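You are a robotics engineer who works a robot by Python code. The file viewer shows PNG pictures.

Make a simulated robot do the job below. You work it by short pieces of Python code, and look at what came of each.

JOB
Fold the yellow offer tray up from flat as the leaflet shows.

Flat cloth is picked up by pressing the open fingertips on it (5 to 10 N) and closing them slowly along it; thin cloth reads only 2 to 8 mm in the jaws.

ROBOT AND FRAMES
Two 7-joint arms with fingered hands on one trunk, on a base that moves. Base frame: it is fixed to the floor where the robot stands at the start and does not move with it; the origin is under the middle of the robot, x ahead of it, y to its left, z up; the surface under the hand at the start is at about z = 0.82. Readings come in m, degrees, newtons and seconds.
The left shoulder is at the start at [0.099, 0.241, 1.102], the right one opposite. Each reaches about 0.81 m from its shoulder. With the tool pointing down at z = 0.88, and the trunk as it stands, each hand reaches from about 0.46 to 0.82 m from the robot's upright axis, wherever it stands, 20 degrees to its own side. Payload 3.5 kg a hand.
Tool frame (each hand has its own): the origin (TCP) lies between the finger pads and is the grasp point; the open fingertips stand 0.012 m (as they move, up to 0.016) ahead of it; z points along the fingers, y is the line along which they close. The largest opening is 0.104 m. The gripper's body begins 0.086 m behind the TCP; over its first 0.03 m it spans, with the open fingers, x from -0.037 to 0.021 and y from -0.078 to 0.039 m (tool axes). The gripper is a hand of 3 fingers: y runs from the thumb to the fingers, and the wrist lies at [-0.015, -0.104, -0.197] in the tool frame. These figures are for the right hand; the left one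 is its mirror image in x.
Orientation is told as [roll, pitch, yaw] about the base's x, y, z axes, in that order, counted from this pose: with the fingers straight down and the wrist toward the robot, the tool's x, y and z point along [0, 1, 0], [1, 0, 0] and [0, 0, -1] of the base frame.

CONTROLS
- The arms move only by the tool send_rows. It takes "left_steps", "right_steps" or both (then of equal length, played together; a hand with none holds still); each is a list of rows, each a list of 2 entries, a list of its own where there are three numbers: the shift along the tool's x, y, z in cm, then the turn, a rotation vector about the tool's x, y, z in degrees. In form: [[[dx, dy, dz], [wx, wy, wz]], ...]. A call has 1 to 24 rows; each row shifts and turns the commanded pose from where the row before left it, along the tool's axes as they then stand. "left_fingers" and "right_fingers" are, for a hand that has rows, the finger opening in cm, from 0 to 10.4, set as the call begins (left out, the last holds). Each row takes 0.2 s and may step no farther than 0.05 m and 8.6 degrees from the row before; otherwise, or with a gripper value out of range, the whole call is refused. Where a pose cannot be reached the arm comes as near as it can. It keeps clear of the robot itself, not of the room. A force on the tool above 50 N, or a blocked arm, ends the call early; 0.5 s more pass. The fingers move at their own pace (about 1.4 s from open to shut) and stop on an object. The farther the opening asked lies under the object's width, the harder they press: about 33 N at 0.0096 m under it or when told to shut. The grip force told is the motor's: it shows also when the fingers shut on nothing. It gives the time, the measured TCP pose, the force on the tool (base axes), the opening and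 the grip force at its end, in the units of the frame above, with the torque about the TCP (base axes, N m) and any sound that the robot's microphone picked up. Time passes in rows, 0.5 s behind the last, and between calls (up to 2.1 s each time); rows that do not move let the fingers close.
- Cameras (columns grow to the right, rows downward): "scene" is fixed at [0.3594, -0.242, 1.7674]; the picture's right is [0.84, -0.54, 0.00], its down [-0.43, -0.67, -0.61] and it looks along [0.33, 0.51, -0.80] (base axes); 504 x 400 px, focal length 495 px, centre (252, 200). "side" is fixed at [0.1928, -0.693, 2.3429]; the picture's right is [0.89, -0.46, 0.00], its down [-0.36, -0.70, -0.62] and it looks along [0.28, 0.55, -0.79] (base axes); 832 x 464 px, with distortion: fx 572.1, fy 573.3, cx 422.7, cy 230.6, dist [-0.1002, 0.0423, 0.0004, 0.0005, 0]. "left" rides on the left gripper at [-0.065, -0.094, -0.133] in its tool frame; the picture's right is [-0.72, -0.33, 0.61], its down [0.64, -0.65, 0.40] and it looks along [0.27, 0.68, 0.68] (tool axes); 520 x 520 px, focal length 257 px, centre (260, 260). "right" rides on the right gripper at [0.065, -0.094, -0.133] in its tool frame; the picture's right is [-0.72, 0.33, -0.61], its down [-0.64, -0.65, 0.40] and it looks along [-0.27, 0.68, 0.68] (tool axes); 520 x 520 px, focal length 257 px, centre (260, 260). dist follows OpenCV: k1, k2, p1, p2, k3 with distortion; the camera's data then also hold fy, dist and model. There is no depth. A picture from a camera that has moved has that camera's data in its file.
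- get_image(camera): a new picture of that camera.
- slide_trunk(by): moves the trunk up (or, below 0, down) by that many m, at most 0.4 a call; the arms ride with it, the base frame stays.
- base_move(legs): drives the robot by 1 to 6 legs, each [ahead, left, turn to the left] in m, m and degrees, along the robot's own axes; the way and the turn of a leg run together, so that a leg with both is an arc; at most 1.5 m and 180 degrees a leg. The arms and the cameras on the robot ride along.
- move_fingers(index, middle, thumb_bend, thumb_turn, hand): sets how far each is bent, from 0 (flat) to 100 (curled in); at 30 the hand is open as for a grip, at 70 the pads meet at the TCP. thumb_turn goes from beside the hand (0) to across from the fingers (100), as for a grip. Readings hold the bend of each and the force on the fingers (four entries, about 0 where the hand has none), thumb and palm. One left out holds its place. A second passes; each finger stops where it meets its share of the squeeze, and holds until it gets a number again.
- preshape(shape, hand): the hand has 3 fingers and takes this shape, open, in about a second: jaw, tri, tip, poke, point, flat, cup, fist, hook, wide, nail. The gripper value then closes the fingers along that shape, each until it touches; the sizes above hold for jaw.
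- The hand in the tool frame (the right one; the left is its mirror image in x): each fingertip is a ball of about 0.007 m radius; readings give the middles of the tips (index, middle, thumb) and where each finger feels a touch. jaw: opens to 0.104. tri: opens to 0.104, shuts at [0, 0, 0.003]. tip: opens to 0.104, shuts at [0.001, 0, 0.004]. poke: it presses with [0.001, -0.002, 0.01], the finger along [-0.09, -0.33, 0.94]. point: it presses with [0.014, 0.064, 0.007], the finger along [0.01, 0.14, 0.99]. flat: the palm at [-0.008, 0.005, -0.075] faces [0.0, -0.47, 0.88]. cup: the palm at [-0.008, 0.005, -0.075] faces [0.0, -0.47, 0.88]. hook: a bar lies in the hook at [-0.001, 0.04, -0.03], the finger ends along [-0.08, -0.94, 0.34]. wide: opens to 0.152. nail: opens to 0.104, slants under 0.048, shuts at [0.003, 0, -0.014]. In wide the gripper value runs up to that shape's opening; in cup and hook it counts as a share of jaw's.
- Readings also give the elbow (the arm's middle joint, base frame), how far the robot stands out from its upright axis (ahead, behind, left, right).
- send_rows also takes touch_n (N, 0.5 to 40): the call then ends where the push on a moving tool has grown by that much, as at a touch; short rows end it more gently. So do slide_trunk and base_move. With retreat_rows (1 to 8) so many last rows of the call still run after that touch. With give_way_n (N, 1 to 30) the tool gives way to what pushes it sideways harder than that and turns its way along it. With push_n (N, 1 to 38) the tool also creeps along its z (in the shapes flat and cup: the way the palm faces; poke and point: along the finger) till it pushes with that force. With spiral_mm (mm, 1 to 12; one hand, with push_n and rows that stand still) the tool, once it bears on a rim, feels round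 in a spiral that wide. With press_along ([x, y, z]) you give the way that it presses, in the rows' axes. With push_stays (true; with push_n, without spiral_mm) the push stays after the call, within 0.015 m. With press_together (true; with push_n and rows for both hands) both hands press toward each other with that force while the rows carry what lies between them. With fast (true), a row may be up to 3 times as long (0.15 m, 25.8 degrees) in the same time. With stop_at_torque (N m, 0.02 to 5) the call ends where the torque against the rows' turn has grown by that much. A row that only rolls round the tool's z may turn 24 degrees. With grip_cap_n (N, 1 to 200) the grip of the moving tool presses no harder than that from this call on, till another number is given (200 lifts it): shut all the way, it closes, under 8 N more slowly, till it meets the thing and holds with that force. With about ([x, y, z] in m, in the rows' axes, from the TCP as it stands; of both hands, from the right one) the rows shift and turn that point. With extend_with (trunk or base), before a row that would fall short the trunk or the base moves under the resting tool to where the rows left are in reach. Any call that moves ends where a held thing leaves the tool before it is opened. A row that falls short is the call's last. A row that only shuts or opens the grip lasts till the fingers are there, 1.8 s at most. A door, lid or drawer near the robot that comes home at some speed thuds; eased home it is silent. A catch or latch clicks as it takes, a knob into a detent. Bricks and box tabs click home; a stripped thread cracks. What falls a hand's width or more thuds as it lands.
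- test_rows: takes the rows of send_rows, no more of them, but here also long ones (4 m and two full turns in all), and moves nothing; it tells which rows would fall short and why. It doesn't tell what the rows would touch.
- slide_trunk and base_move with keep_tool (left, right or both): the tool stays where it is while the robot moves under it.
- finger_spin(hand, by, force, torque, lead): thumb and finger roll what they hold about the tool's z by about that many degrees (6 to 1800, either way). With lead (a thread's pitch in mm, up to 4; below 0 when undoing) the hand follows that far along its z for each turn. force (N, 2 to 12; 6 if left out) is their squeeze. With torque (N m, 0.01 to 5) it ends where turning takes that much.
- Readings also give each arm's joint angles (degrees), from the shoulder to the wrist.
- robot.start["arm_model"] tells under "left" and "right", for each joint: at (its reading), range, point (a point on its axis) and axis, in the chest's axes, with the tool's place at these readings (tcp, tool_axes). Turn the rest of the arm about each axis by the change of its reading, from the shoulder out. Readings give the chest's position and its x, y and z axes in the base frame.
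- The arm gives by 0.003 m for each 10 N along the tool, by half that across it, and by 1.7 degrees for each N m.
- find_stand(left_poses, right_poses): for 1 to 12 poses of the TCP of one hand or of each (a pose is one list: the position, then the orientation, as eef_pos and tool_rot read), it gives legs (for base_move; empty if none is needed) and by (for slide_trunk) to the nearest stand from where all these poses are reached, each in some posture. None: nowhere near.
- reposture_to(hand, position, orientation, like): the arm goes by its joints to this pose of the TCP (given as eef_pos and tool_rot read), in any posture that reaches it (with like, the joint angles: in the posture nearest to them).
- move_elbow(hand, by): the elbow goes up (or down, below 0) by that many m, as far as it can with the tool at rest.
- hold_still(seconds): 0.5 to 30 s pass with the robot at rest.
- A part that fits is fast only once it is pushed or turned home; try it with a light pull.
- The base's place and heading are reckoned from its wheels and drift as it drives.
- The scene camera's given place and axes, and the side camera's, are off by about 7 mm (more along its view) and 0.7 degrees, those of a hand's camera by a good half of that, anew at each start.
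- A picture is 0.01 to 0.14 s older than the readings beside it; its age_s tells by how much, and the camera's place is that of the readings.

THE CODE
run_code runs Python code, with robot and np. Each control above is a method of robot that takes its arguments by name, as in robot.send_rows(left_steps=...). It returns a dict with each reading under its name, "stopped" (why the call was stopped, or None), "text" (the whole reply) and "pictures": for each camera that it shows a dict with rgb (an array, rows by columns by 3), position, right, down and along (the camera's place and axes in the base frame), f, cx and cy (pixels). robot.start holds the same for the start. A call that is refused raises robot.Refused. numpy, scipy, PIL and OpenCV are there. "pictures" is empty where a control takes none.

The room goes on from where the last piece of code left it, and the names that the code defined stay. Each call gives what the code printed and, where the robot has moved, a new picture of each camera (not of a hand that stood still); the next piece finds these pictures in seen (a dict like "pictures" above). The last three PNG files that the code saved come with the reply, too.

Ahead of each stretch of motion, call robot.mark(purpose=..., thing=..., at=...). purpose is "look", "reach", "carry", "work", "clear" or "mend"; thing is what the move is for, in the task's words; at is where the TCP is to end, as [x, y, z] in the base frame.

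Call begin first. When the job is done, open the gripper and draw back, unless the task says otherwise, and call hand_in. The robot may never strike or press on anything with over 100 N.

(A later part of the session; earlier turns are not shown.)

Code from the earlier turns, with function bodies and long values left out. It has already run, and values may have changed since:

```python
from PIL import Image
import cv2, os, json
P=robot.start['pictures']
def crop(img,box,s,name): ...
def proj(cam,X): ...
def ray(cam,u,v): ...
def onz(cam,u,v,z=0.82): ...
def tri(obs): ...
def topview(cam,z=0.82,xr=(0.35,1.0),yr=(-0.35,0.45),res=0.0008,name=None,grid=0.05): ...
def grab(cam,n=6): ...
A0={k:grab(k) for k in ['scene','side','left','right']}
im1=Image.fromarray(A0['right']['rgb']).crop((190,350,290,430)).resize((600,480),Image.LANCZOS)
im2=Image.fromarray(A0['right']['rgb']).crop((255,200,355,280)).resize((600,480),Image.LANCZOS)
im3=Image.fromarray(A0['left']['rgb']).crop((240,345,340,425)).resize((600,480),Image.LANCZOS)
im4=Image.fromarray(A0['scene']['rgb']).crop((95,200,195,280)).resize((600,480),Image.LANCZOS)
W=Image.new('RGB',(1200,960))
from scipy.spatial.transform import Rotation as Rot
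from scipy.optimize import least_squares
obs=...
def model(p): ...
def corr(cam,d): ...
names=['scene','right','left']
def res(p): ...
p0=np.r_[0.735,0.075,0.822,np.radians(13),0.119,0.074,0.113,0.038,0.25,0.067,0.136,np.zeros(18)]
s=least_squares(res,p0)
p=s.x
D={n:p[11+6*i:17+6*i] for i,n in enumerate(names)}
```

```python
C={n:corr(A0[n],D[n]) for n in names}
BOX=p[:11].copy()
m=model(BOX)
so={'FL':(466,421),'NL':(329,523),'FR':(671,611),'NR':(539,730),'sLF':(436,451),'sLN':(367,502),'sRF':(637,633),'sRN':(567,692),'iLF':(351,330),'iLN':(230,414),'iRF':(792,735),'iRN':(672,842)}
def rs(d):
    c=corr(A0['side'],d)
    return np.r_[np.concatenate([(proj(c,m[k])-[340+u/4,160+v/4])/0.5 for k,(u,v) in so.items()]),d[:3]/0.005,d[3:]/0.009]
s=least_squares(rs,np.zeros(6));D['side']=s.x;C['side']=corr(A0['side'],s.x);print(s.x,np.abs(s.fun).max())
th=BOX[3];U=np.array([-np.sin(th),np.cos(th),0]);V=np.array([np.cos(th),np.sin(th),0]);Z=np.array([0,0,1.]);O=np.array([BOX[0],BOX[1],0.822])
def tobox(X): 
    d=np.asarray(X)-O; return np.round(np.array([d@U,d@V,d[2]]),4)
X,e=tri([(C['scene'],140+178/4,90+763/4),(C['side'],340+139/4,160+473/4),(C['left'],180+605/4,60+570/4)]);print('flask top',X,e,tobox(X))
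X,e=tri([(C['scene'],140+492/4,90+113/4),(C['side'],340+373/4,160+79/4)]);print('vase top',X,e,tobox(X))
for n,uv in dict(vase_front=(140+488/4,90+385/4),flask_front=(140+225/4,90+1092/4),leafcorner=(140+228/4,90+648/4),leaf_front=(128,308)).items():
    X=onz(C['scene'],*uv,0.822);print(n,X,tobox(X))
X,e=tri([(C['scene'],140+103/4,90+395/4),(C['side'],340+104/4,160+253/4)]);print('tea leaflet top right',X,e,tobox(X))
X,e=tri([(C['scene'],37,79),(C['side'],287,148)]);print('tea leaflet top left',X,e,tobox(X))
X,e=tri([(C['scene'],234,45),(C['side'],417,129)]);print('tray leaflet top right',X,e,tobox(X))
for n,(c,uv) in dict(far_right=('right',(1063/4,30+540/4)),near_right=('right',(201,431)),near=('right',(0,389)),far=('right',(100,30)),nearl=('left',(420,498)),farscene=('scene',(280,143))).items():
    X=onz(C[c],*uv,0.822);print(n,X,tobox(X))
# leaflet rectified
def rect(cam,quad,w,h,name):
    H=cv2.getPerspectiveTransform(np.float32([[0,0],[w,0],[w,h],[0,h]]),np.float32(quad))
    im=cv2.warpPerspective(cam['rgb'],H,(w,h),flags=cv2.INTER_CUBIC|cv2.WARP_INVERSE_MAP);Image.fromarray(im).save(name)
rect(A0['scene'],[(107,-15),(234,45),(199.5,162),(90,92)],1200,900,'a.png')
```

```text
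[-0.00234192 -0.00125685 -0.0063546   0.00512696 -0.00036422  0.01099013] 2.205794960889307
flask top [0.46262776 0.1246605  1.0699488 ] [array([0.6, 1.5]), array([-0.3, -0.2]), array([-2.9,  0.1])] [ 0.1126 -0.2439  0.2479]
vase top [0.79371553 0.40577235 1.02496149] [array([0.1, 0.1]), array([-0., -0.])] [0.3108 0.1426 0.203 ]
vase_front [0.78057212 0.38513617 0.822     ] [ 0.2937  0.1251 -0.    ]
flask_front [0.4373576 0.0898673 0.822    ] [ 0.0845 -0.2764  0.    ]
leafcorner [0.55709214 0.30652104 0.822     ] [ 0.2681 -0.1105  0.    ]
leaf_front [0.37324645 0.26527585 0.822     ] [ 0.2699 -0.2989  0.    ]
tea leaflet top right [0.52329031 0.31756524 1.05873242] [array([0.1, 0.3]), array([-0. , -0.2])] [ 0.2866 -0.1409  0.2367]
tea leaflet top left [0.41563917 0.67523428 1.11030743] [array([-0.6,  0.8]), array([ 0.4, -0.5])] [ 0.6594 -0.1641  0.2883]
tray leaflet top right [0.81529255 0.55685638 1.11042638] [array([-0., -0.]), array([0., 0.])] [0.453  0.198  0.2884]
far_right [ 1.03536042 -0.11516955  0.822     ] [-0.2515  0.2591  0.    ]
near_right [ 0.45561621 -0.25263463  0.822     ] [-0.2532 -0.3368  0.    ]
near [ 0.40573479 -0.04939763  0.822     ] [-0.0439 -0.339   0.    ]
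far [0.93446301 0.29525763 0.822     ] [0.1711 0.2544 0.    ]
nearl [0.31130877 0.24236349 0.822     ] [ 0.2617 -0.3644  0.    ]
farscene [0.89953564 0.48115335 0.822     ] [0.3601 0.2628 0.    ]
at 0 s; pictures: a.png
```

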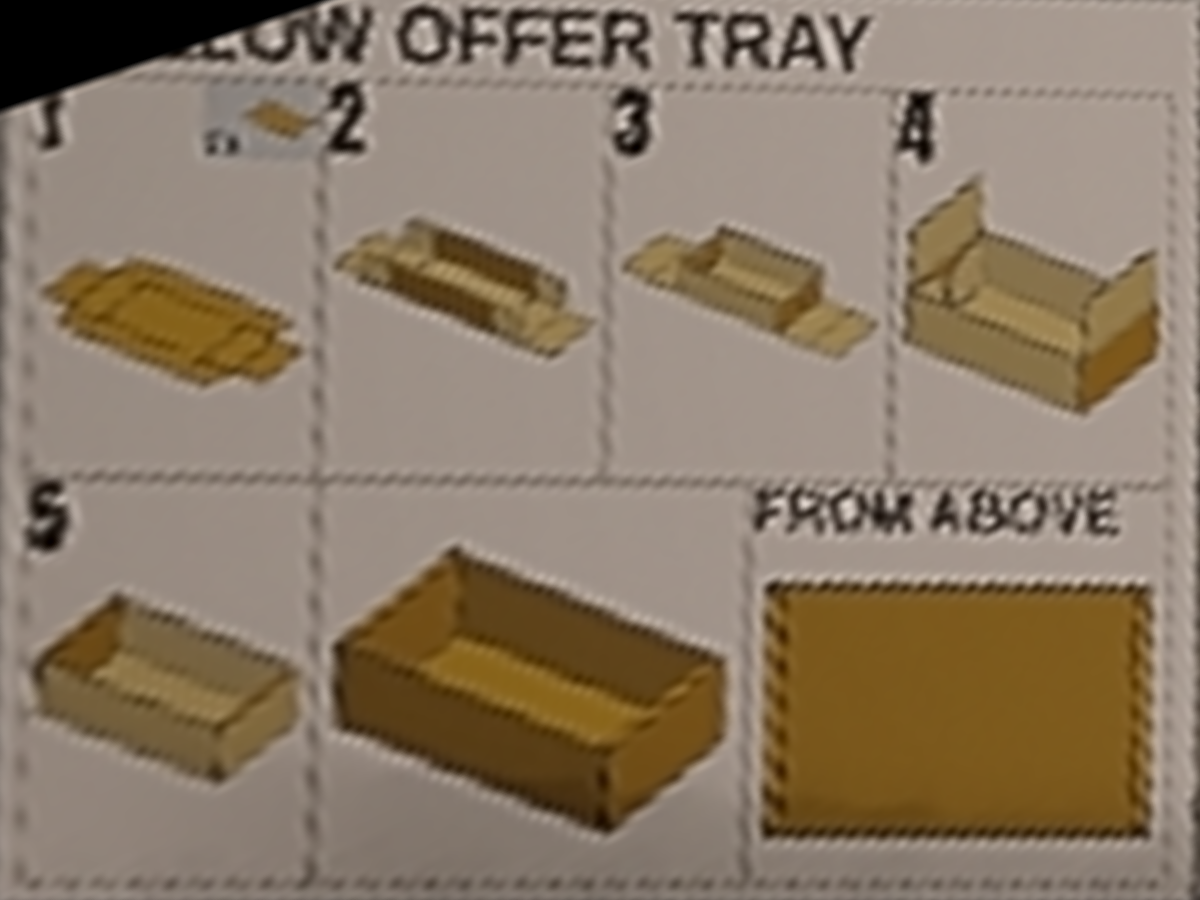

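```python
crop(A0['side']['rgb'],(100,170,600,464),2,'a.png')
AM=robot.start['arm_model']
R0=np.array([[0,1,0],[1,0,0],[0,0,-1.]]).T
def rpy2R(rpy): return Rot.from_euler('xyz',rpy,degrees=True).as_matrix()@R0
def R2rpy(R): return Rot.from_matrix(R@R0.T).as_euler('xyz',degrees=True)
def fk(h,q,cp,cR):
    a=AM[h];T=np.eye(4);pts=[]
    for i in range(7):
        pt=np.array(a['point'][i]);ax=np.array(a['axis'][i]);ax=ax/np.linalg.norm(ax)
        pts.append(T[:3,:3]@pt+T[:3,3])
        Ri=Rot.from_rotvec(ax*np.radians(q[i]-a['at'][i])).as_matrix();Ti=np.eye(4);Ti[:3,:3]=Ri;Ti[:3,3]=pt-Ri@pt
        T=T@Ti
    tcp=T[:3,:3]@np.array(a['tcp'])+T[:3,3];R=T[:3,:3]@np.array(a['tool_axes']).T
    return cp+cR@tcp,cR@R,cp+np.array(pts)@cR.T
st=robot.start
cp0=np.array(st['chest position']);cR0=np.array(st['chest axes']).T
for h in('left','right'):
    t,R,pts=fk(h,st[h+'_joint angles'],cp0,cR0);print(t,R2rpy(R));print(np.round(pts,3))
    print(np.round(proj(C['side'],pts)))
def B(u,v,z): return O+u*U+v*V+z*Z
TH=np.degrees(th)
def pose(u,v,z,yaw,pitch=0,roll=0): return list(B(u,v,z))+[roll,pitch,TH+yaw]
for nm,l,r in [('near',pose(0.05,0,0.01,-60),pose(-0.04,-0.12,0.01,0)),('far',pose(0.05,0,0.01,-60),pose(-0.04,0.12,0.01,0)),('ends',pose(0.23,0,0.01,-90),pose(-0.23,0,0.01,90))]:
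    print(nm,robot.find_stand(left_poses=[l],right_poses=[r]))
print(robot.find_stand(left_poses=[pose(0.05,0,0.01,-60),pose(0.23,0,0.01,-90),pose(0.12,0,0.12,-90)],right_poses=[pose(-0.04,0.12,0.01,0),pose(-0.04,-0.12,0.01,0),pose(-0.23,0,0.01,90),pose(-0.12,0,0.12,90)]))
```

```text
[0.43394873 0.19832173 1.05929331] [0.02352424 0.03460231 0.01685376]
[[0.099 0.173 1.102]
 [0.099 0.24  1.102]
 [0.159 0.307 1.098]
 [0.318 0.449 1.107]
 [0.339 0.378 1.163]
 [0.33  0.213 1.257]
 [0.363 0.213 1.213]]
[[235. 313.]
 [228. 293.]
 [243. 266.]
 [281. 207.]
 [293. 209.]
 [305. 230.]
 [320. 236.]]
[ 0.49356631 -0.14455997  1.03972442] [-0.11873727  0.03868295  0.05482524]
[[ 0.099 -0.174  1.102]
 [ 0.099 -0.241  1.102]
 [ 0.173 -0.291  1.091]
 [ 0.361 -0.391  1.083]
 [ 0.389 -0.319  1.136]
 [ 0.389 -0.159  1.237]
 [ 0.422 -0.159  1.193]]
[[281. 434.]
 [291. 461.]
 [333. 468.]
 [432. 470.]
 [428. 427.]
 [393. 346.]
 [407. 349.]]
near {'stopped': None, 'text': 'legs: [[0.075, 0.0, 0.0]]\nby: -0.1', 'legs': [[0.075, 0.0, 0.0]], 'by': -0.1, 'pictures': {}}
far {'stopped': None, 'text': 'legs: [[0.225, -0.075, 0.0], [0.0, 0.0, 30.0]]\nby: 0.0', 'legs': [[0.225, -0.075, 0.0], [0.0, 0.0, 30.0]], 'by': 0.0, 'pictures': {}}
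ends {'stopped': None, 'text': 'legs: [[0.225, -0.075, 0.0], [0.0, 0.0, 15.0]]\nby: 0.0', 'legs': [[0.225, -0.075, 0.0], [0.0, 0.0, 15.0]], 'by': 0.0, 'pictures': {}}
{'stopped': None, 'text': 'legs: [[0.225, -0.075, 0.0], [0.0, 0.0, 15.0]]\nby: 0.0', 'legs': [[0.225, -0.075, 0.0], [0.0, 0.0, 15.0]], 'by': 0.0, 'pictures': {}}
at 0 s; pictures: scene, side, a.png
```

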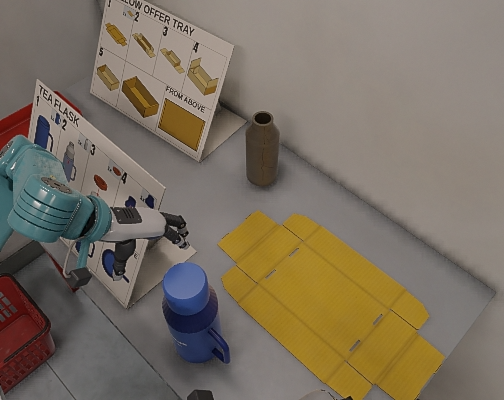

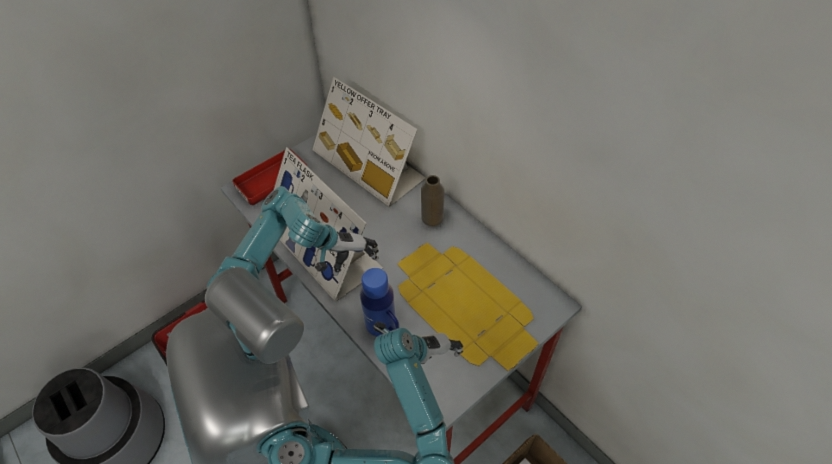

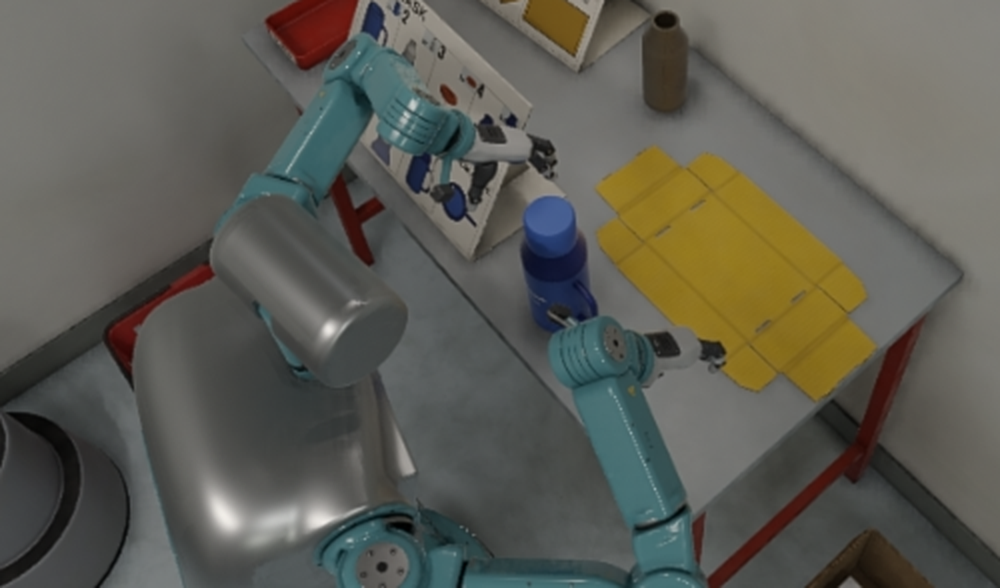

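```python
def planeview(cam,origin,ex,ey,xr,yr,res,name=None,grid=0.01,marks=()):
    xs=np.arange(xr[0],xr[1],res); ys=np.arange(yr[1],yr[0],-res)
    X,Y=np.meshgrid(xs,ys)
    uv=proj(cam,origin+X[...,None]*ex+Y[...,None]*ey)-0.5
    im=cv2.remap(cam['rgb'],uv[...,0].astype('f4'),uv[...,1].astype('f4'),cv2.INTER_CUBIC).copy()
    if grid:
      for x in np.arange(np.ceil(xr[0]/grid-1e-6)*grid,xr[1],grid):
        c=int(round((x-xr[0])/res)); cv2.putText(im,'%d'%round(x*1000),(c-10,12),0,0.38,(0,255,255),1)
        for y in np.arange(np.ceil(yr[0]/grid-1e-6)*grid,yr[1],grid):
            cv2.circle(im,(c,int(round((yr[1]-y)/res))),1,(0,255,255),-1)
      for y in np.arange(np.ceil(yr[0]/grid-1e-6)*grid,yr[1],grid):
        cv2.putText(im,'%d'%round(y*1000),(0,int(round((yr[1]-y)/res))+4),0,0.38,(0,255,255),1)
    for (x,y,r) in marks: cv2.circle(im,(int((x-xr[0])/res),int((yr[1]-y)/res)),max(1,int(r/res)),(255,0,0),1)
    if name: Image.fromarray(im).save(name)
    return im
def toolview(cam,r,h,name,x=0.0,xr=(-0.1,0.1),yr=(-0.03,0.11),res=0.0002):
    R=rpy2R(r[h+'_tool_rot']);t=np.array(r[h+'_eef_pos'])
    ft=r[h+'_fingertips']
    return planeview(cam,t+R[:,0]*x,R[:,1],-R[:,2],xr,yr,res,name,marks=[(f[1],-f[2],0.007) for f in ft])
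toolview(C['right'],st,'right','a.png');toolview(C['left'],st,'left','b.png');toolview(C['scene'],st,'left','c.png',xr=(-0.16,0.1),yr=(-0.03,0.27),res=0.0003);
X=onz(C['scene'],165.75,188.75,1.11);print(tobox(X))
```

```text
[ 0.2506 -0.1614  0.288 ]
at 0 s; pictures: a.png, b.png, c.png
```

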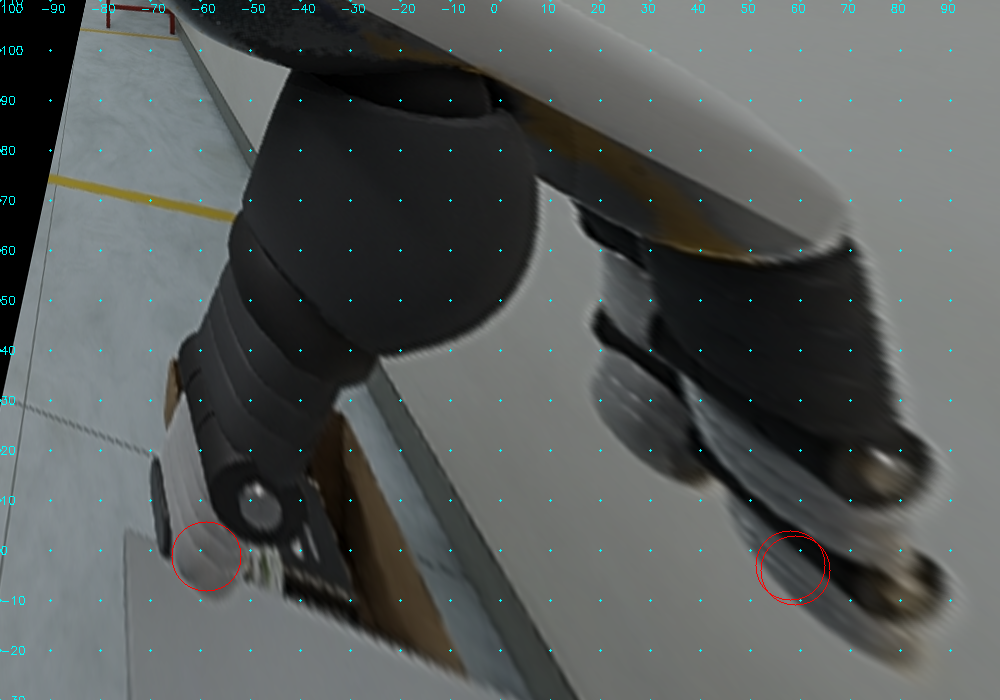

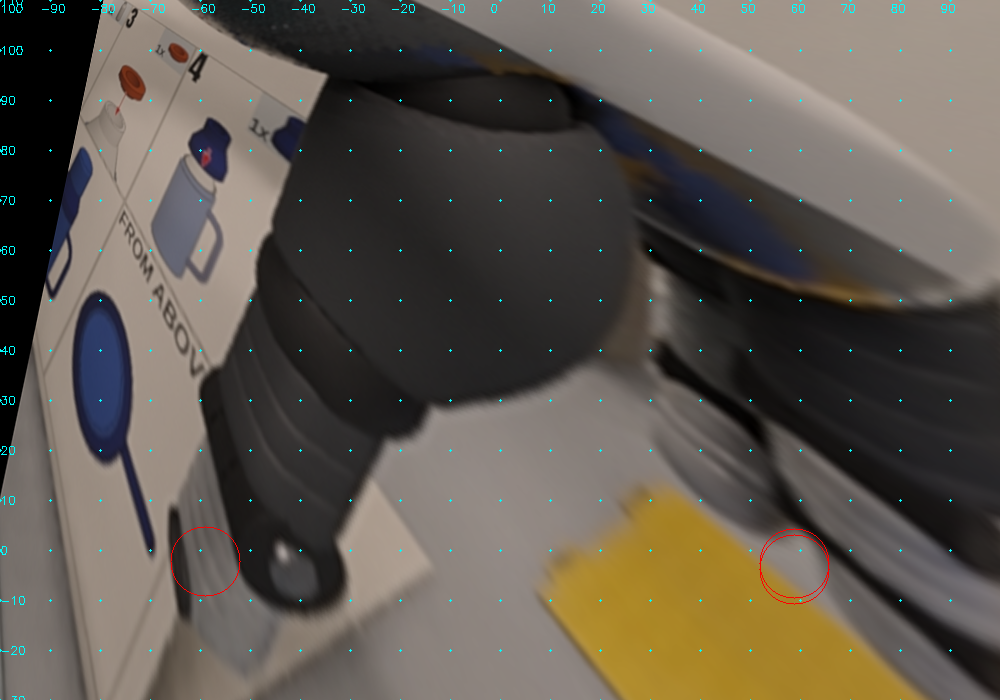

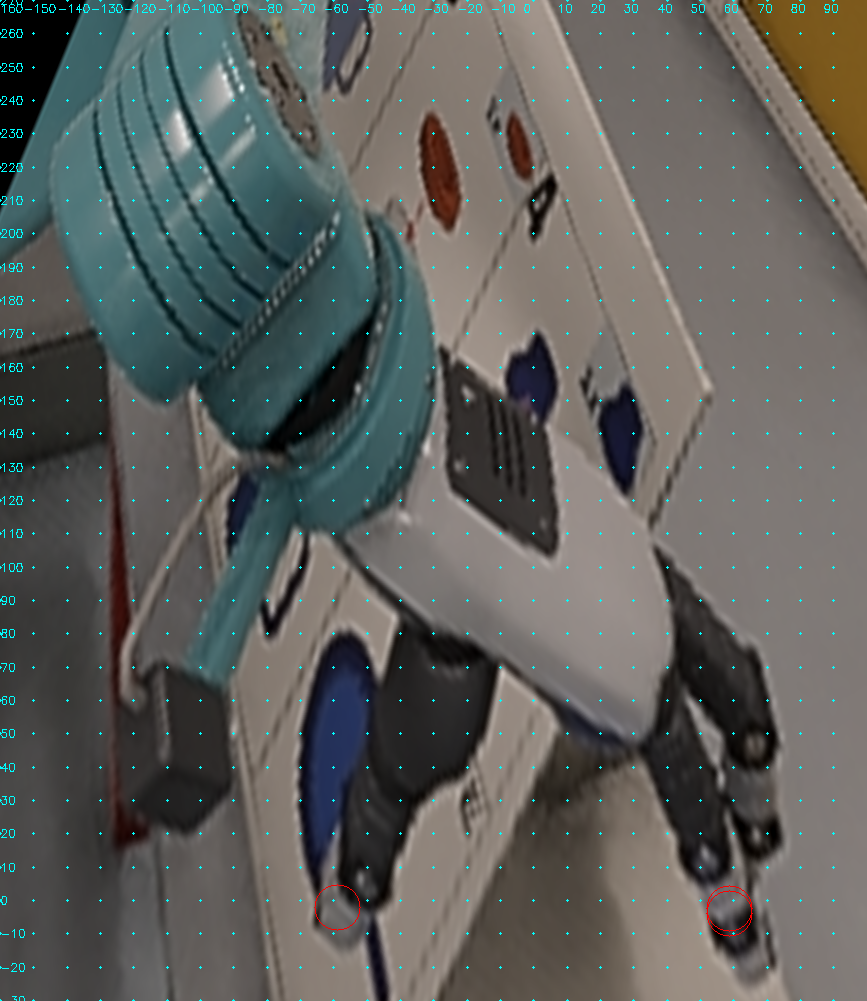

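```python
O0=O.copy();U0=U.copy();V0=V.copy()
def Rb(yaw,pitch=0,roll=0):
    # tool orientation relative to the box frame; pitch>0 swings the fingers forward (tool z toward tool y)
    return rpy2R([0,0,TH+yaw])@Rot.from_euler('x',-pitch,degrees=True).as_matrix()@Rot.from_euler('y',roll,degrees=True).as_matrix()
def obst(Xs):
    d=np.atleast_2d(Xs)-O0;u=d@U0;v=d@V0;z=d[:,2]
    def cyl(cu,cv,r,h):
        a=np.hypot(u-cu,v-cv)-r;b=z-h
        return np.where((a>0)&(b>0),np.hypot(a,b),np.maximum(a,b))
    out={}
    out['flask']=np.minimum.reduce([cyl(0.113,-0.244,0.037,0.25),cyl(0.113,-0.244,0.053,0.185),cyl(0.045,-0.225,0.015,0.15)])
    out['vase']=cyl(0.315,0.15,0.037,0.21)
    def slab(u0,u1,v0,z0,v1,z1):
        e=np.array([v1-v0,z1-z0]);t=np.clip(((v-v0)*e[0]+(z-z0)*e[1])/(e@e),0,1)
        return np.sqrt((v-v0-t*e[0])**2+(z-z0-t*e[1])**2+np.maximum(0,np.maximum(u0-u,u-u1))**2)
    out['tea']=slab(0.255,0.67,-0.30,0,-0.158,0.29)
    out['leaf']=slab(0.44,0.85,0.05,0,0.2,0.29)
    out['wall']=0.258-v
    return out
def armclear(h,t,R,pts):
    sx=1 if h=='right' else -1
    S=[];r=[]
    def seg(a,b,rad,n=8):
        for s in np.linspace(0,1,n): S.append(a+(b-a)*s);r.append(rad)
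    seg(pts[1],pts[3],0.05);seg(pts[3],pts[5],0.045);seg(pts[5],pts[5],0.06,1);seg(pts[5],pts[6],0.045,3)
    seg(pts[6],t+R@[0,0.01,-0.08],0.035,5)
    seg(t+R@[0.068*sx,-0.098,-0.14],t+R@[0.068*sx,-0.098,-0.14],0.028,1)
    o=obst(np.array(S));return {k:float((x-np.array(r)).min()) for k,x in o.items()}
def ik(h,t,R,cp,cR,q0,swz=None):
    lim=np.array(AM[h]['range'])
    def f(q):
        tt,RR,pts=fk(h,q,cp,cR)
        r=np.r_[(tt-t)*100,Rot.from_matrix(RR@R.T).as_rotvec()*20,(q-q0)*0.0003]
        if swz is not None: r=np.r_[r,(pts[3][2]-swz)*1.0]
        return r
    s=least_squares(f,np.clip(q0,lim[:,0]+.1,lim[:,1]-.1),bounds=(lim[:,0],lim[:,1]),max_nfev=40)
    tt,RR,pts=fk(h,s.x,cp,cR)
    return s.x,np.linalg.norm(tt-t),np.degrees(Rot.from_matrix(RR@R.T).magnitude()),pts
def chest(u,v,head,dz,pitch,dx):
    Rz=Rot.from_euler('z',head,degrees=True).as_matrix();b=B(u,v,0);b[2]=0
    return b+Rz@[dx,0,1.1063+dz],Rz@Rot.from_euler('y',pitch,degrees=True).as_matrix()
tests=[('left','hold',(0.04,0,0.01),-70,0),('left','endnail',(0.23,0,0.01),-90,0),('left','endnail60',(0.23,0.01,0.01),-60,0),('left','roll',(0.1,0,0.12),-90,0),('left','pinch',(0.115,0,0.03),-90,0),('left','ear',(0.17,0,0.04),0,0),
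('right','far',(-0.05,0.115,0.01),0,0),('right','near',(-0.05,-0.115,0.01),0,0),('right','endnail',(-0.23,0,0.01),90,0),('right','pinch',(-0.115,0,0.03),90,0),('right','ear',(-0.17,0,0.04),0,0)]
def evalstand(*a,du=0):
    cp,cR=chest(*a);print('stand',a)
    for h,n,x,yaw,pit in tests:
        t=B(x[0]+du,x[1],x[2]);R=Rb(yaw,pit);q0=np.array([70,50,-50,80,60,-60,60.])
        q,e,ea,pts=ik(h,t,R,cp,cR,q0,swz=cp[2]-0.03)
        c=armclear(h,t,R,pts);k=min(c,key=c.get)
        print('  %-5s %-9s err %.3f %.1f'%(h,n,e,ea),np.round(q).astype(int),'elbow',np.round(tobox(pts[3]),2),k,round(c[k],3))
evalstand(0.02,-0.55,13,0.12,5,0.03)
evalstand(0.02,-0.55,13,0.12,12.8,0.079)
evalstand(0.02,-0.50,13,0.15,0,0.0)
```

```text
stand (0.02, -0.55, 13, 0.12, 5, 0.03)
  left  hold      err 0.000 0.0 [ 75  16 -95  61  99 -39 -35] elbow [ 0.32 -0.22  0.3 ] tea -0.042
  left  endnail   err 0.000 0.0 [  78   30 -101   47  134  -61  -91] elbow [ 0.39 -0.24  0.32] tea -0.04
  left  endnail60 err 0.000 0.0 [ 75  40 -96  68 111 -38 -48] elbow [ 0.43 -0.26  0.32] tea -0.041
  left  roll      err 0.000 0.0 [ 88  24 -95  63 121 -59 -62] elbow [ 0.36 -0.21  0.37] tea 0.018
  left  pinch     err 0.000 0.0 [ 77  21 -93  53 119 -56 -73] elbow [ 0.34 -0.22  0.31] tea -0.041
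  left  ear       err 0.000 0.0 [ 75  35 -94  95  35 -63  76] elbow [ 0.41 -0.25  0.31] tea -0.045
  right far       err 0.000 0.0 [  82    0 -115   36   67  -39   59] elbow [-0.19 -0.21  0.32] wall 0.098
  right near      err 0.000 0.0 [  69   27 -100  111   22  -80   95] elbow [-0.34 -0.25  0.27] flask -0.013
  right endnail   err 0.000 0.0 [ 77  31 -97  41 133 -66 -96] elbow [-0.35 -0.24  0.31] wall 0.183
  right pinch     err 0.000 0.0 [ 80  25 -99  53 127 -56 -79] elbow [-0.32 -0.23  0.32] wall 0.183
  right ear       err 0.000 0.0 [  80   40 -100   96   38  -57   76] elbow [-0.4  -0.26  0.33] flask 0.154
stand (0.02, -0.55, 13, 0.12, 12.8, 0.079)
  left  hold      err 0.000 0.0 [  87   23 -103   79   90  -33  -18] elbow [ 0.35 -0.18  0.31] tea -0.035
  left  endnail   err 0.000 0.0 [  86   41 -101   69  126  -52  -81] elbow [ 0.44 -0.22  0.32] tea -0.038
  left  endnail60 err 0.000 0.0 [ 77  49 -89  84  96 -38 -35] elbow [ 0.47 -0.25  0.31] tea -0.031
  left  roll      err 0.000 0.0 [ 97  32 -96  82 115 -53 -52] elbow [ 0.4  -0.18  0.37] tea 0.026
  left  pinch     err 0.000 0.0 [ 87  31 -98  74 115 -48 -62] elbow [ 0.39 -0.19  0.32] tea -0.027
  left  ear       err 0.000 0.0 [ 77  40 -89 107  30 -70  79] elbow [ 0.43 -0.23  0.29] tea -0.04
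  right far       err 0.000 0.0 [  96    8 -122   63   55  -44   83] elbow [-0.24 -0.15  0.35] wall 0.098
  right near      err 0.000 0.0 [  82   26 -110  120   22  -85  108] elbow [-0.33 -0.19  0.29] flask -0.013
  right endnail   err 0.000 0.0 [ 85  44 -99  66 128 -57 -87] elbow [-0.41 -0.23  0.32] wall 0.183
  right pinch     err 0.000 0.0 [ 87  35 -98  74 118 -50 -67] elbow [-0.37 -0.2   0.33] wall 0.183
  right ear       err 0.000 0.0 [  85   46 -100  109   32  -63   81] elbow [-0.42 -0.23  0.33] flask 0.154
stand (0.02, -0.5, 13, 0.15, 0, 0.0)
  left  hold      err 0.000 0.0 [  70   17 -103   63  102  -32  -34] elbow [ 0.32 -0.2   0.33] tea -0.036
  left  endnail   err 0.000 0.0 [  71   32 -105   51  136  -55  -93] elbow [ 0.39 -0.22  0.34] tea -0.032
  left  endnail60 err 0.000 0.0 [ 67  41 -97  70 111 -33 -49] elbow [ 0.44 -0.25  0.34] tea -0.04
  left  roll      err 0.000 0.0 [ 77  27 -91  69 113 -57 -59] elbow [ 0.37 -0.2   0.37] tea 0.023
  left  pinch     err 0.000 0.0 [ 68  23 -92  57 116 -53 -72] elbow [ 0.35 -0.21  0.33] tea -0.031
  left  ear       err 0.000 0.0 [  82   32 -117   96   34  -54   94] elbow [ 0.4  -0.21  0.38] tea -0.034
  right far       err 0.000 0.0 [  72    3 -109   41   54  -40   65] elbow [-0.21 -0.2   0.33] wall 0.098
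  right near      err 0.000 0.0 [  75   21 -121  110   24  -74  114] elbow [-0.31 -0.2   0.35] flask -0.013
  right endnail   err 0.000 0.0 [  71   33 -106   46  140  -59  -99] elbow [-0.36 -0.23  0.34] wall 0.183
  right pinch     err 0.000 0.0 [ 68  27 -91  57 118 -55 -77] elbow [-0.33 -0.22  0.33] wall 0.183
  right ear       err 0.000 0.0 [  81   38 -116   97   33  -51   90] elbow [-0.39 -0.23  0.38] flask 0.154
at 0 s; pictures: none, as the robot has not moved
```

```python
def evalstand(*a,du=0,dv=0,sw=-0.05):
    cp,cR=chest(*a);print('stand',a,du,dv)
    for h,n,x,yaw,pit in tests:
        t=B(x[0]+du,x[1]+dv,x[2]);R=Rb(yaw,pit);q0=np.array([70,30,-95,70,80,-50,0.])
        q,e,ea,pts=ik(h,t,R,cp,cR,q0,swz=cp[2]+sw)
        c=armclear(h,t,R,pts);k=min(c,key=c.get)
        print('  %-5s %-9s err %.3f %.1f'%(h,n,e,ea),np.round(q).astype(int),'elbow',np.round(tobox(pts[3]),2),k,round(c[k],3))
evalstand(-0.17,-0.55,13,0.18,0,0.0,du=-0.12,dv=-0.04)
evalstand(-0.17,-0.55,13,0.18,12.8,0.079,du=-0.12,dv=-0.04)
evalstand(-0.17,-0.52,13,0.18,0,0.0,du=-0.12,dv=-0.05)
evalstand(-0.2,-0.52,5,0.18,0,0.0,du=-0.12,dv=-0.05)
```

```text
stand (-0.17, -0.55, 13, 0.18, 0, 0.0) -0.12 -0.04
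  left  hold      err 0.000 0.0 [  75   19 -121   58  141  -26  -65] elbow [ 0.15 -0.25  0.37] flask 0.022
  left  endnail   err 0.001 0.2 [  64   20  -98   12  140  -73 -114] elbow [ 0.15 -0.27  0.33] flask 0.011
  left  endnail60 err 0.000 0.0 [  66   40 -102   53  135  -38  -76] elbow [ 0.24 -0.3   0.36] tea -0.012
  left  roll      err 0.000 0.0 [  80   31 -102   63  128  -55  -76] elbow [ 0.2  -0.26  0.41] flask 0.076
  left  pinch     err 0.000 0.0 [  76   22 -121   45  155  -50  -98] elbow [ 0.16 -0.25  0.38] flask 0.039
  left  ear       err 0.000 0.0 [  79   39 -119   91   31  -44   90] elbow [ 0.24 -0.29  0.4 ] flask -0.004
  right far       err 0.017 3.1 [ 62 -16 -88  11  41 -34  52] elbow [-0.3  -0.28  0.33] wall 0.138
  right near      err 0.000 0.0 [  82   -1 -135   94   35  -64  129] elbow [-0.38 -0.24  0.4 ] flask 0.107
  right endnail   err 0.000 0.0 [  72   19 -122   36  158  -54 -103] elbow [-0.49 -0.26  0.36] wall 0.223
  right pinch     err 0.000 0.0 [  72   11 -113   41  142  -48  -85] elbow [-0.44 -0.25  0.36] wall 0.223
  right ear       err 0.000 0.0 [  81   23 -122   87   35  -50   99] elbow [-0.5  -0.25  0.4 ] flask 0.24
stand (-0.17, -0.55, 13, 0.18, 12.8, 0.079) -0.12 -0.04
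  left  hold      err 0.000 0.0 [  91   30 -123   85   99  -15  -24] elbow [ 0.2  -0.19  0.39] flask 0.051
  left  endnail   err 0.000 0.0 [  88   45 -120   67  148  -46 -104] elbow [ 0.27 -0.23  0.39] tea -0.017
  left  endnail60 err 0.000 0.0 [  76   55 -101   81  116  -28  -59] elbow [ 0.3  -0.28  0.37] tea -0.036
  left  roll      err 0.000 0.0 [ 90  45 -98  91 113 -49 -59] elbow [ 0.26 -0.22  0.4 ] tea 0.054
  left  pinch     err 0.000 0.0 [  87   39 -112   78  128  -38  -78] elbow [ 0.24 -0.21  0.38] tea 0.029
  left  ear       err 0.000 0.0 [  91   47 -121  110   20  -54   99] elbow [ 0.27 -0.24  0.4 ] flask 0.005
  right far       err 0.000 0.0 [  87   -3 -122   55   48  -46   91] elbow [-0.37 -0.17  0.36] wall 0.138
  right near      err 0.000 0.0 [  76    9 -118  107   19  -87  118] elbow [-0.43 -0.19  0.31] flask 0.107
  right endnail   err 0.000 0.0 [  83   39 -109   74  128  -40  -82] elbow [-0.58 -0.22  0.37] wall 0.223
  right pinch     err 0.000 0.0 [  88   26 -112   76  121  -33  -62] elbow [-0.52 -0.18  0.37] wall 0.223
  right ear       err 0.000 0.0 [  92   28 -123  106   25  -63  109] elbow [-0.53 -0.18  0.39] flask 0.24
stand (-0.17, -0.52, 13, 0.18, 0, 0.0) -0.12 -0.05
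  left  hold      err 0.000 0.0 [  71   28 -111   73  109  -24  -41] elbow [ 0.19 -0.24  0.36] flask 0.017
  left  endnail   err 0.000 0.0 [  73   37 -120   50  154  -54 -109] elbow [ 0.23 -0.26  0.38] tea -0.011
  left  endnail60 err 0.000 0.0 [  69   48 -108   69  133  -30  -71] elbow [ 0.27 -0.29  0.37] tea -0.025
  left  roll      err 0.000 0.0 [  79   39 -101   78  121  -50  -67] elbow [ 0.24 -0.25  0.41] flask 0.066
  left  pinch     err 0.000 0.0 [  79   30 -122   64  148  -41  -92] elbow [ 0.2  -0.23  0.4 ] flask 0.047
  left  ear       err 0.000 0.0 [  79   43 -121  101   25  -49   96] elbow [ 0.26 -0.27  0.4 ] flask -0.005
  right far       err 0.000 0.0 [  67  -10 -114   31   54  -40   71] elbow [-0.33 -0.23  0.34] wall 0.148
  right near      err 0.000 0.0 [  71    6 -123  101   25  -78  120] elbow [-0.42 -0.22  0.35] flask 0.109
  right endnail   err 0.000 0.0 [  75   29 -121   59  150  -43  -96] elbow [-0.54 -0.24  0.38] wall 0.233
  right pinch     err 0.000 0.0 [  76   19 -116   62  137  -37  -76] elbow [-0.48 -0.22  0.38] wall 0.233
  right ear       err 0.000 0.0 [  81   25 -123   97   29  -56  106] elbow [-0.52 -0.22  0.4 ] flask 0.237
stand (-0.2, -0.52, 5, 0.18, 0, 0.0) -0.12 -0.05
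  left  hold      err 0.000 0.0 [  75   42 -118   84  111  -17  -40] elbow [ 0.18 -0.21  0.39] flask 0.036
  left  endnail   err 0.000 0.0 [  73   53 -119   59  154  -51 -112] elbow [ 0.23 -0.25  0.39] tea -0.007
  left  endnail60 err 0.000 0.0 [  64   62 -105   75  136  -28  -76] elbow [ 0.27 -0.29  0.39] tea -0.022
  left  roll      err 0.000 0.0 [ 75  56 -97  88 118 -50 -66] elbow [ 0.24 -0.25  0.41] flask 0.066
  left  pinch     err 0.000 0.0 [  73   49 -110   75  134  -41  -86] elbow [ 0.21 -0.23  0.39] flask 0.047
  left  ear       err 0.000 0.0 [  76   59 -120  108   19  -49   97] elbow [ 0.26 -0.27  0.41] flask -0.004
  right far       err 0.022 4.1 [ 59 -23 -90  17  34 -37  59] elbow [-0.33 -0.29  0.33] wall 0.148
  right near      err 0.000 0.0 [  69   -5 -121   91   28  -74  114] elbow [-0.43 -0.26  0.34] flask 0.109
  right endnail   err 0.000 0.0 [  73   11 -122   42  153  -49  -98] elbow [-0.52 -0.26  0.36] wall 0.233
  right pinch     err 0.000 0.0 [  72    1 -114   42  138  -46  -81] elbow [-0.46 -0.25  0.36] wall 0.233
  right ear       err 0.000 0.0 [  76   13 -116   86   33  -56   95] elbow [-0.52 -0.26  0.38] flask 0.237
at 0 s; pictures: none, as the robot has not moved
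```

```python
img=Image.fromarray(A0['side']['rgb']).crop((140,200,600,464)).resize((460*3,264*3),Image.LANCZOS)
im=np.array(img); im=(255*(im/255.)**0.7).astype('u1').copy()
def dr(Xs,col):
    uv=((proj(C['side'],np.array(Xs))-[140,200])*3).astype(int)
    cv2.polylines(im,[uv.reshape(-1,1,2)],False,col,1)
a=np.linspace(0,2*np.pi,60)
dr(np.c_[0.24*np.cos(a),0.24*np.sin(a),0*a+0.25],(0,255,0))
dr(np.c_[0.30*np.cos(a),0.30*np.sin(a),0*a+0.25],(255,255,0))
for (u,v) in[(-0.22,-0.305),(-0.22,0.225)]:
    dr([B(u,v,0),B(u,v,-0.822)],(0,255,255))
Image.fromarray(im).save('a.png')
print(tobox(onz(C['side'],525,408,0)),tobox(onz(C['side'],284,301,0)))
im=(255*(A0['left']['rgb']/255.)**0.7).astype('u1');Image.fromarray(im).resize((1040,1040)).save('b.png')
```

```text
[-0.2142  0.2083 -0.822 ] [ 0.9096 -0.2766 -0.822 ]
at 0 s; pictures: a.png, b.png
```

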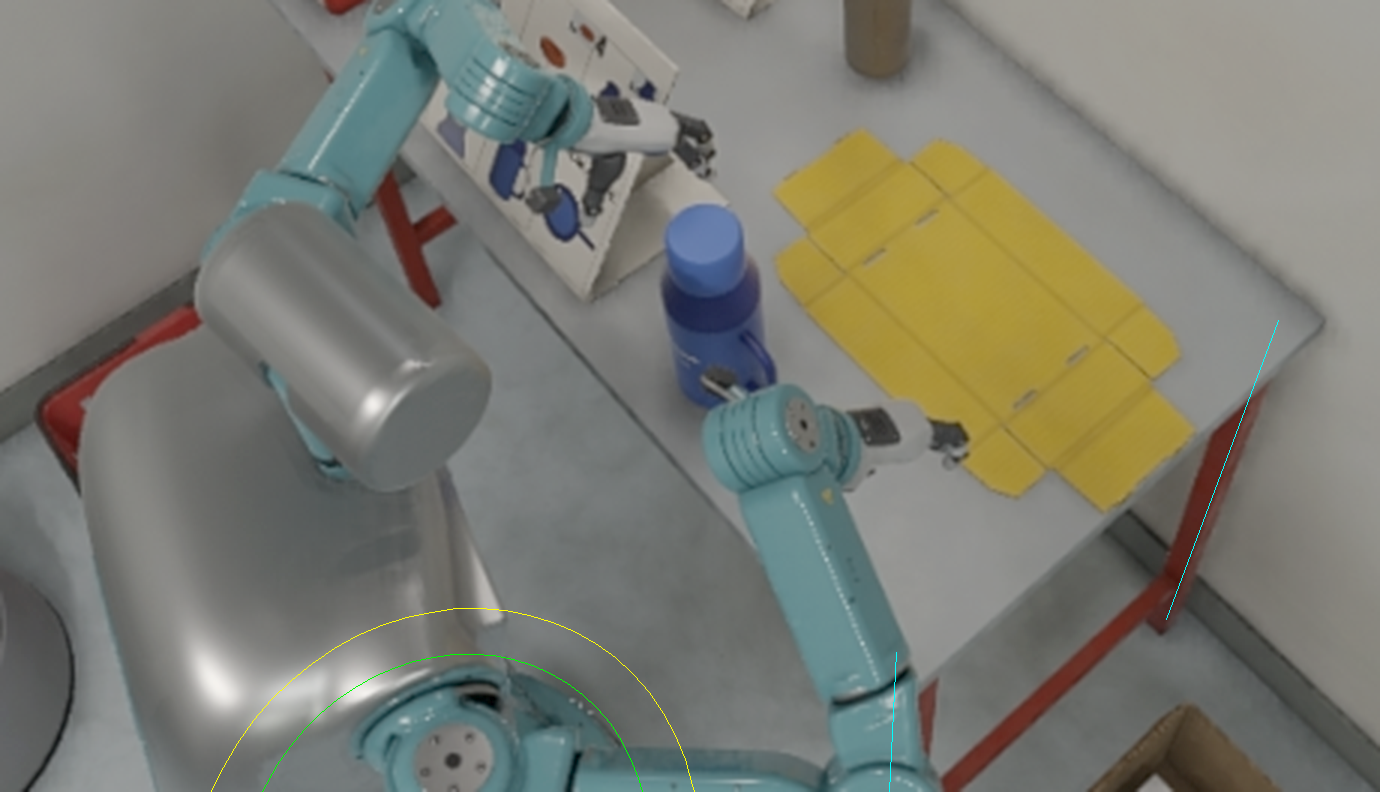

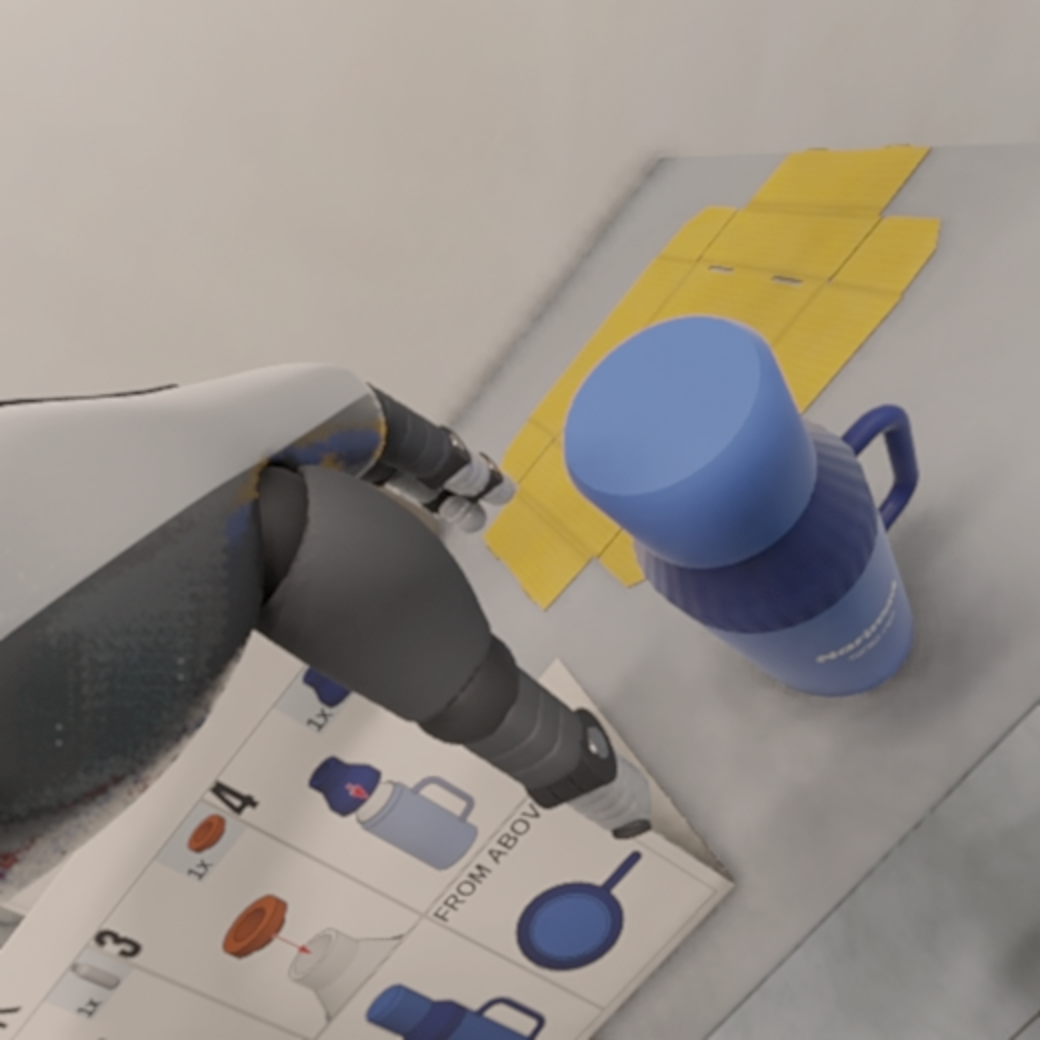

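```python
import time
_AX={h:np.array([np.array(a)/np.linalg.norm(a) for a in AM[h]['axis']]) for h in AM}
_PT={h:np.array(AM[h]['point']) for h in AM}
_LIM={h:np.array(AM[h]['range']) for h in AM}
def _rod(a,t):
    K=np.array([[0,-a[2],a[1]],[a[2],0,-a[0]],[-a[1],a[0],0]]);return np.eye(3)+np.sin(t)*K+(1-np.cos(t))*K@K
def fkj(h,q,cp,cR):
    R=cR.copy();t=cp.copy();pts=np.zeros((7,3));ax=np.zeros((7,3));dq=np.radians(np.asarray(q)-AM[h]['at'])
    for i in range(7):
        pts[i]=R@_PT[h][i]+t;ax[i]=R@_AX[h][i];R=R@_rod(_AX[h][i],dq[i]);t=pts[i]-R@_PT[h][i]
    return R@AM[h]['tcp']+t,R@np.array(AM[h]['tool_axes']).T,pts,ax
def logR(R):
    w=np.array([R[2,1]-R[1,2],R[0,2]-R[2,0],R[1,0]-R[0,1]])/2;s=np.linalg.norm(w);c=(np.trace(R)-1)/2
    return w*(np.arctan2(s,c)/s if s>1e-9 else 1)
def ikf(h,t,R,cp,cR,q0,fix=None,it=40):
    q=np.array(q0,float);lim=_LIM[h]
    for k in range(it):
        tt,RR,pts,ax=fkj(h,q,cp,cR);e=np.r_[t-tt,0.2*logR(R@RR.T)]
        if np.linalg.norm(e)<2e-4: break
        J=np.vstack([np.cross(ax,tt-pts).T,0.2*ax.T])
        if fix is not None: J[:,fix]=0
        for _ in range(2):
            d=np.degrees(J.T@np.linalg.solve(J@J.T+2e-4*np.eye(6),e))
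            blk=((q<=lim[:,0])&(d<0))|((q>=lim[:,1])&(d>0))
            if not blk.any():break
            J[:,blk]=0
        q=np.clip(q+d*min(1,20/np.abs(d).max()),lim[:,0],lim[:,1])
    return q,np.linalg.norm(e),pts
def sweep(h,t,R,cp,cR,q3s=(-60,-75,-90,-105,-120,-135)):
    out=[]
    for q3 in q3s:
        q,e,pts=ikf(h,t,R,cp,cR,[70,30,q3,70,80,-50,0.],fix=2)
        if e<2e-3:
            c=armclear(h,t,R,pts);k=min(c,key=c.get);out.append((round(c[k],3),k,np.round(q).astype(int),np.round(tobox(pts[3]),2)))
    return out
t0=time.time()
tl=[x for x in tests if (x[0],x[1]) in [('left','hold'),('left','endnail'),('left','pinch'),('right','far')]]
for pitch,dx in((0,0.0),(12.8,0.079)):
  for (u,v,hd) in((-0.17,-0.58,13),(-0.1,-0.57,0),(-0.05,-0.54,13),(-0.05,-0.54,-5),(0,-0.51,-10)):
    for dz in(0.1,0.2):
        cp,cR=chest(u,v,hd,dz,pitch,dx);s=''
        for h,n,x,yaw,pit in tl:
            o=sweep(h,B(x[0]-0.15,x[1]-0.05,x[2]),Rb(yaw,pit),cp,cR,(-90,-110,-130))
            s+=' | %s '%n+(' '.join('%.3f%s'%(a[0],a[1][0]) for a in o)+' q4=%d'%o[0][2][3] if o else 'none')
        print(pitch,(u,v,hd,dz),s)
print(time.time()-t0)
```

```text
0 (-0.17, -0.58, 13, 0.1)  | hold -0.032f -0.008f 0.015f q4=63 | endnail 0.007f 0.014f 0.021f q4=40 | pinch -0.014f 0.006f 0.021f q4=52 | far 0.148w 0.148w 0.148w q4=11
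0 (-0.17, -0.58, 13, 0.2)  | hold 0.003f 0.015f 0.029f q4=39 | endnail none | pinch 0.018f 0.018f q4=11 | far none
0 (-0.1, -0.57, 0, 0.1)  | hold -0.004f 0.019f 0.039f q4=81 | endnail -0.041t -0.041t -0.028t q4=75 | pinch 0.005t 0.017t 0.044t q4=77 | far none
0 (-0.1, -0.57, 0, 0.2)  | hold 0.006f 0.028f 0.049f q4=63 | endnail -0.021t -0.012t q4=55 | pinch 0.038f 0.054f 0.055f q4=60 | far none
0 (-0.05, -0.54, 13, 0.1)  | hold -0.018f 0.005f 0.026f q4=65 | endnail -0.036t -0.039t -0.033t q4=67 | pinch 0.006t 0.016t 0.043t q4=64 | far 0.148w 0.148w 0.148w q4=66
0 (-0.05, -0.54, 13, 0.2)  | hold -0.005f 0.010f 0.025f q4=42 | endnail -0.024t -0.021t q4=45 | pinch 0.024f 0.038f 0.049f q4=43 | far 0.148w 0.148w 0.148w q4=43
0 (-0.05, -0.54, -5, 0.1)  | hold -0.037t -0.003t 0.055t q4=90 | endnail -0.039t -0.030t -0.010t q4=91 | pinch -0.041t -0.004t 0.035t q4=90 | far none
0 (-0.05, -0.54, -5, 0.2)  | hold 0.014t 0.045t 0.070f q4=74 | endnail -0.025t -0.008t 0.011t q4=75 | pinch 0.005t 0.035t 0.055f q4=75 | far none
0 (0, -0.51, -10, 0.1)  | hold -0.049t 0.000t 0.054t q4=96 | endnail -0.033t -0.007t 0.014t q4=104 | pinch -0.025t 0.011t 0.052t q4=99 | far 0.148w 0.148w 0.148w q4=31
0 (0, -0.51, -10, 0.2)  | hold -0.010t 0.041t 0.073f q4=80 | endnail -0.004t 0.018t 0.035t q4=88 | pinch 0.009t 0.044t 0.055f q4=85 | far none
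12.8 (-0.17, -0.58, 13, 0.1)  | hold -0.014f 0.014f 0.040f q4=90 | endnail -0.030t -0.028t -0.018t q4=76 | pinch 0.018t 0.026t 0.052t q4=84 | far 0.148w 0.148w 0.148w q4=68
12.8 (-0.17, -0.58, 13, 0.2)  | hold -0.003f 0.025f 0.052f q4=74 | endnail -0.007t -0.003t 0.011t q4=58 | pinch 0.029f 0.050f 0.055f q4=68 | far 0.148w 0.148w 0.148w q4=47
12.8 (-0.1, -0.57, 0, 0.1)  | hold -0.041t -0.006t 0.055t q4=103 | endnail -0.029t -0.029t -0.018t q4=97 | pinch -0.037t -0.006t 0.034t q4=100 | far 0.148w 0.148w 0.148w q4=57
12.8 (-0.1, -0.57, 0, 0.2)  | hold 0.005t 0.041t 0.073f q4=88 | endnail -0.026t -0.009t 0.011t q4=82 | pinch 0.006t 0.036t 0.055f q4=87 | far 0.148w 0.148w 0.148w q4=26
12.8 (-0.05, -0.54, 13, 0.1)  | hold -0.044t -0.016t 0.058t q4=90 | endnail -0.043t -0.038t -0.004t q4=93 | pinch -0.037t -0.009t 0.040t q4=90 | far 0.148w 0.148w 0.148w q4=92
12.8 (-0.05, -0.54, 13, 0.2)  | hold 0.001t 0.021t 0.067f q4=73 | endnail -0.030t -0.014t 0.009t q4=77 | pinch -0.018t 0.018t 0.055f q4=76 | far 0.148w 0.148w 0.148w q4=76
12.8 (-0.05, -0.54, -5, 0.1)  | hold -0.038t 0.003t 0.056t q4=110 | endnail -0.033t -0.020t -0.001t q4=110 | pinch -0.024t 0.008t 0.047t q4=111 | far 0.148w 0.148w 0.148w q4=65
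12.8 (-0.05, -0.54, -5, 0.2)  | hold -0.010t 0.045t 0.073f q4=95 | endnail -0.002t 0.014t 0.032t q4=95 | pinch 0.011t 0.045t 0.055f q4=97 | far 0.148w 0.148w 0.148w q4=42
12.8 (0, -0.51, -10, 0.1)  | hold -0.024t 0.013t 0.054t q4=115 | endnail -0.007t 0.010t 0.027t q4=121 | pinch -0.017t 0.014t 0.042t q4=119 | far 0.148w 0.148w 0.148w q4=70
12.8 (0, -0.51, -10, 0.2)  | hold 0.009t 0.059t 0.073f q4=100 | endnail 0.024t 0.041t 0.057t q4=105 | pinch 0.034t 0.055f 0.055f q4=105 | far 0.148w 0.148w 0.148w q4=51
1.6094372272491455
at 0 s; pictures: none, as the robot has not moved
```

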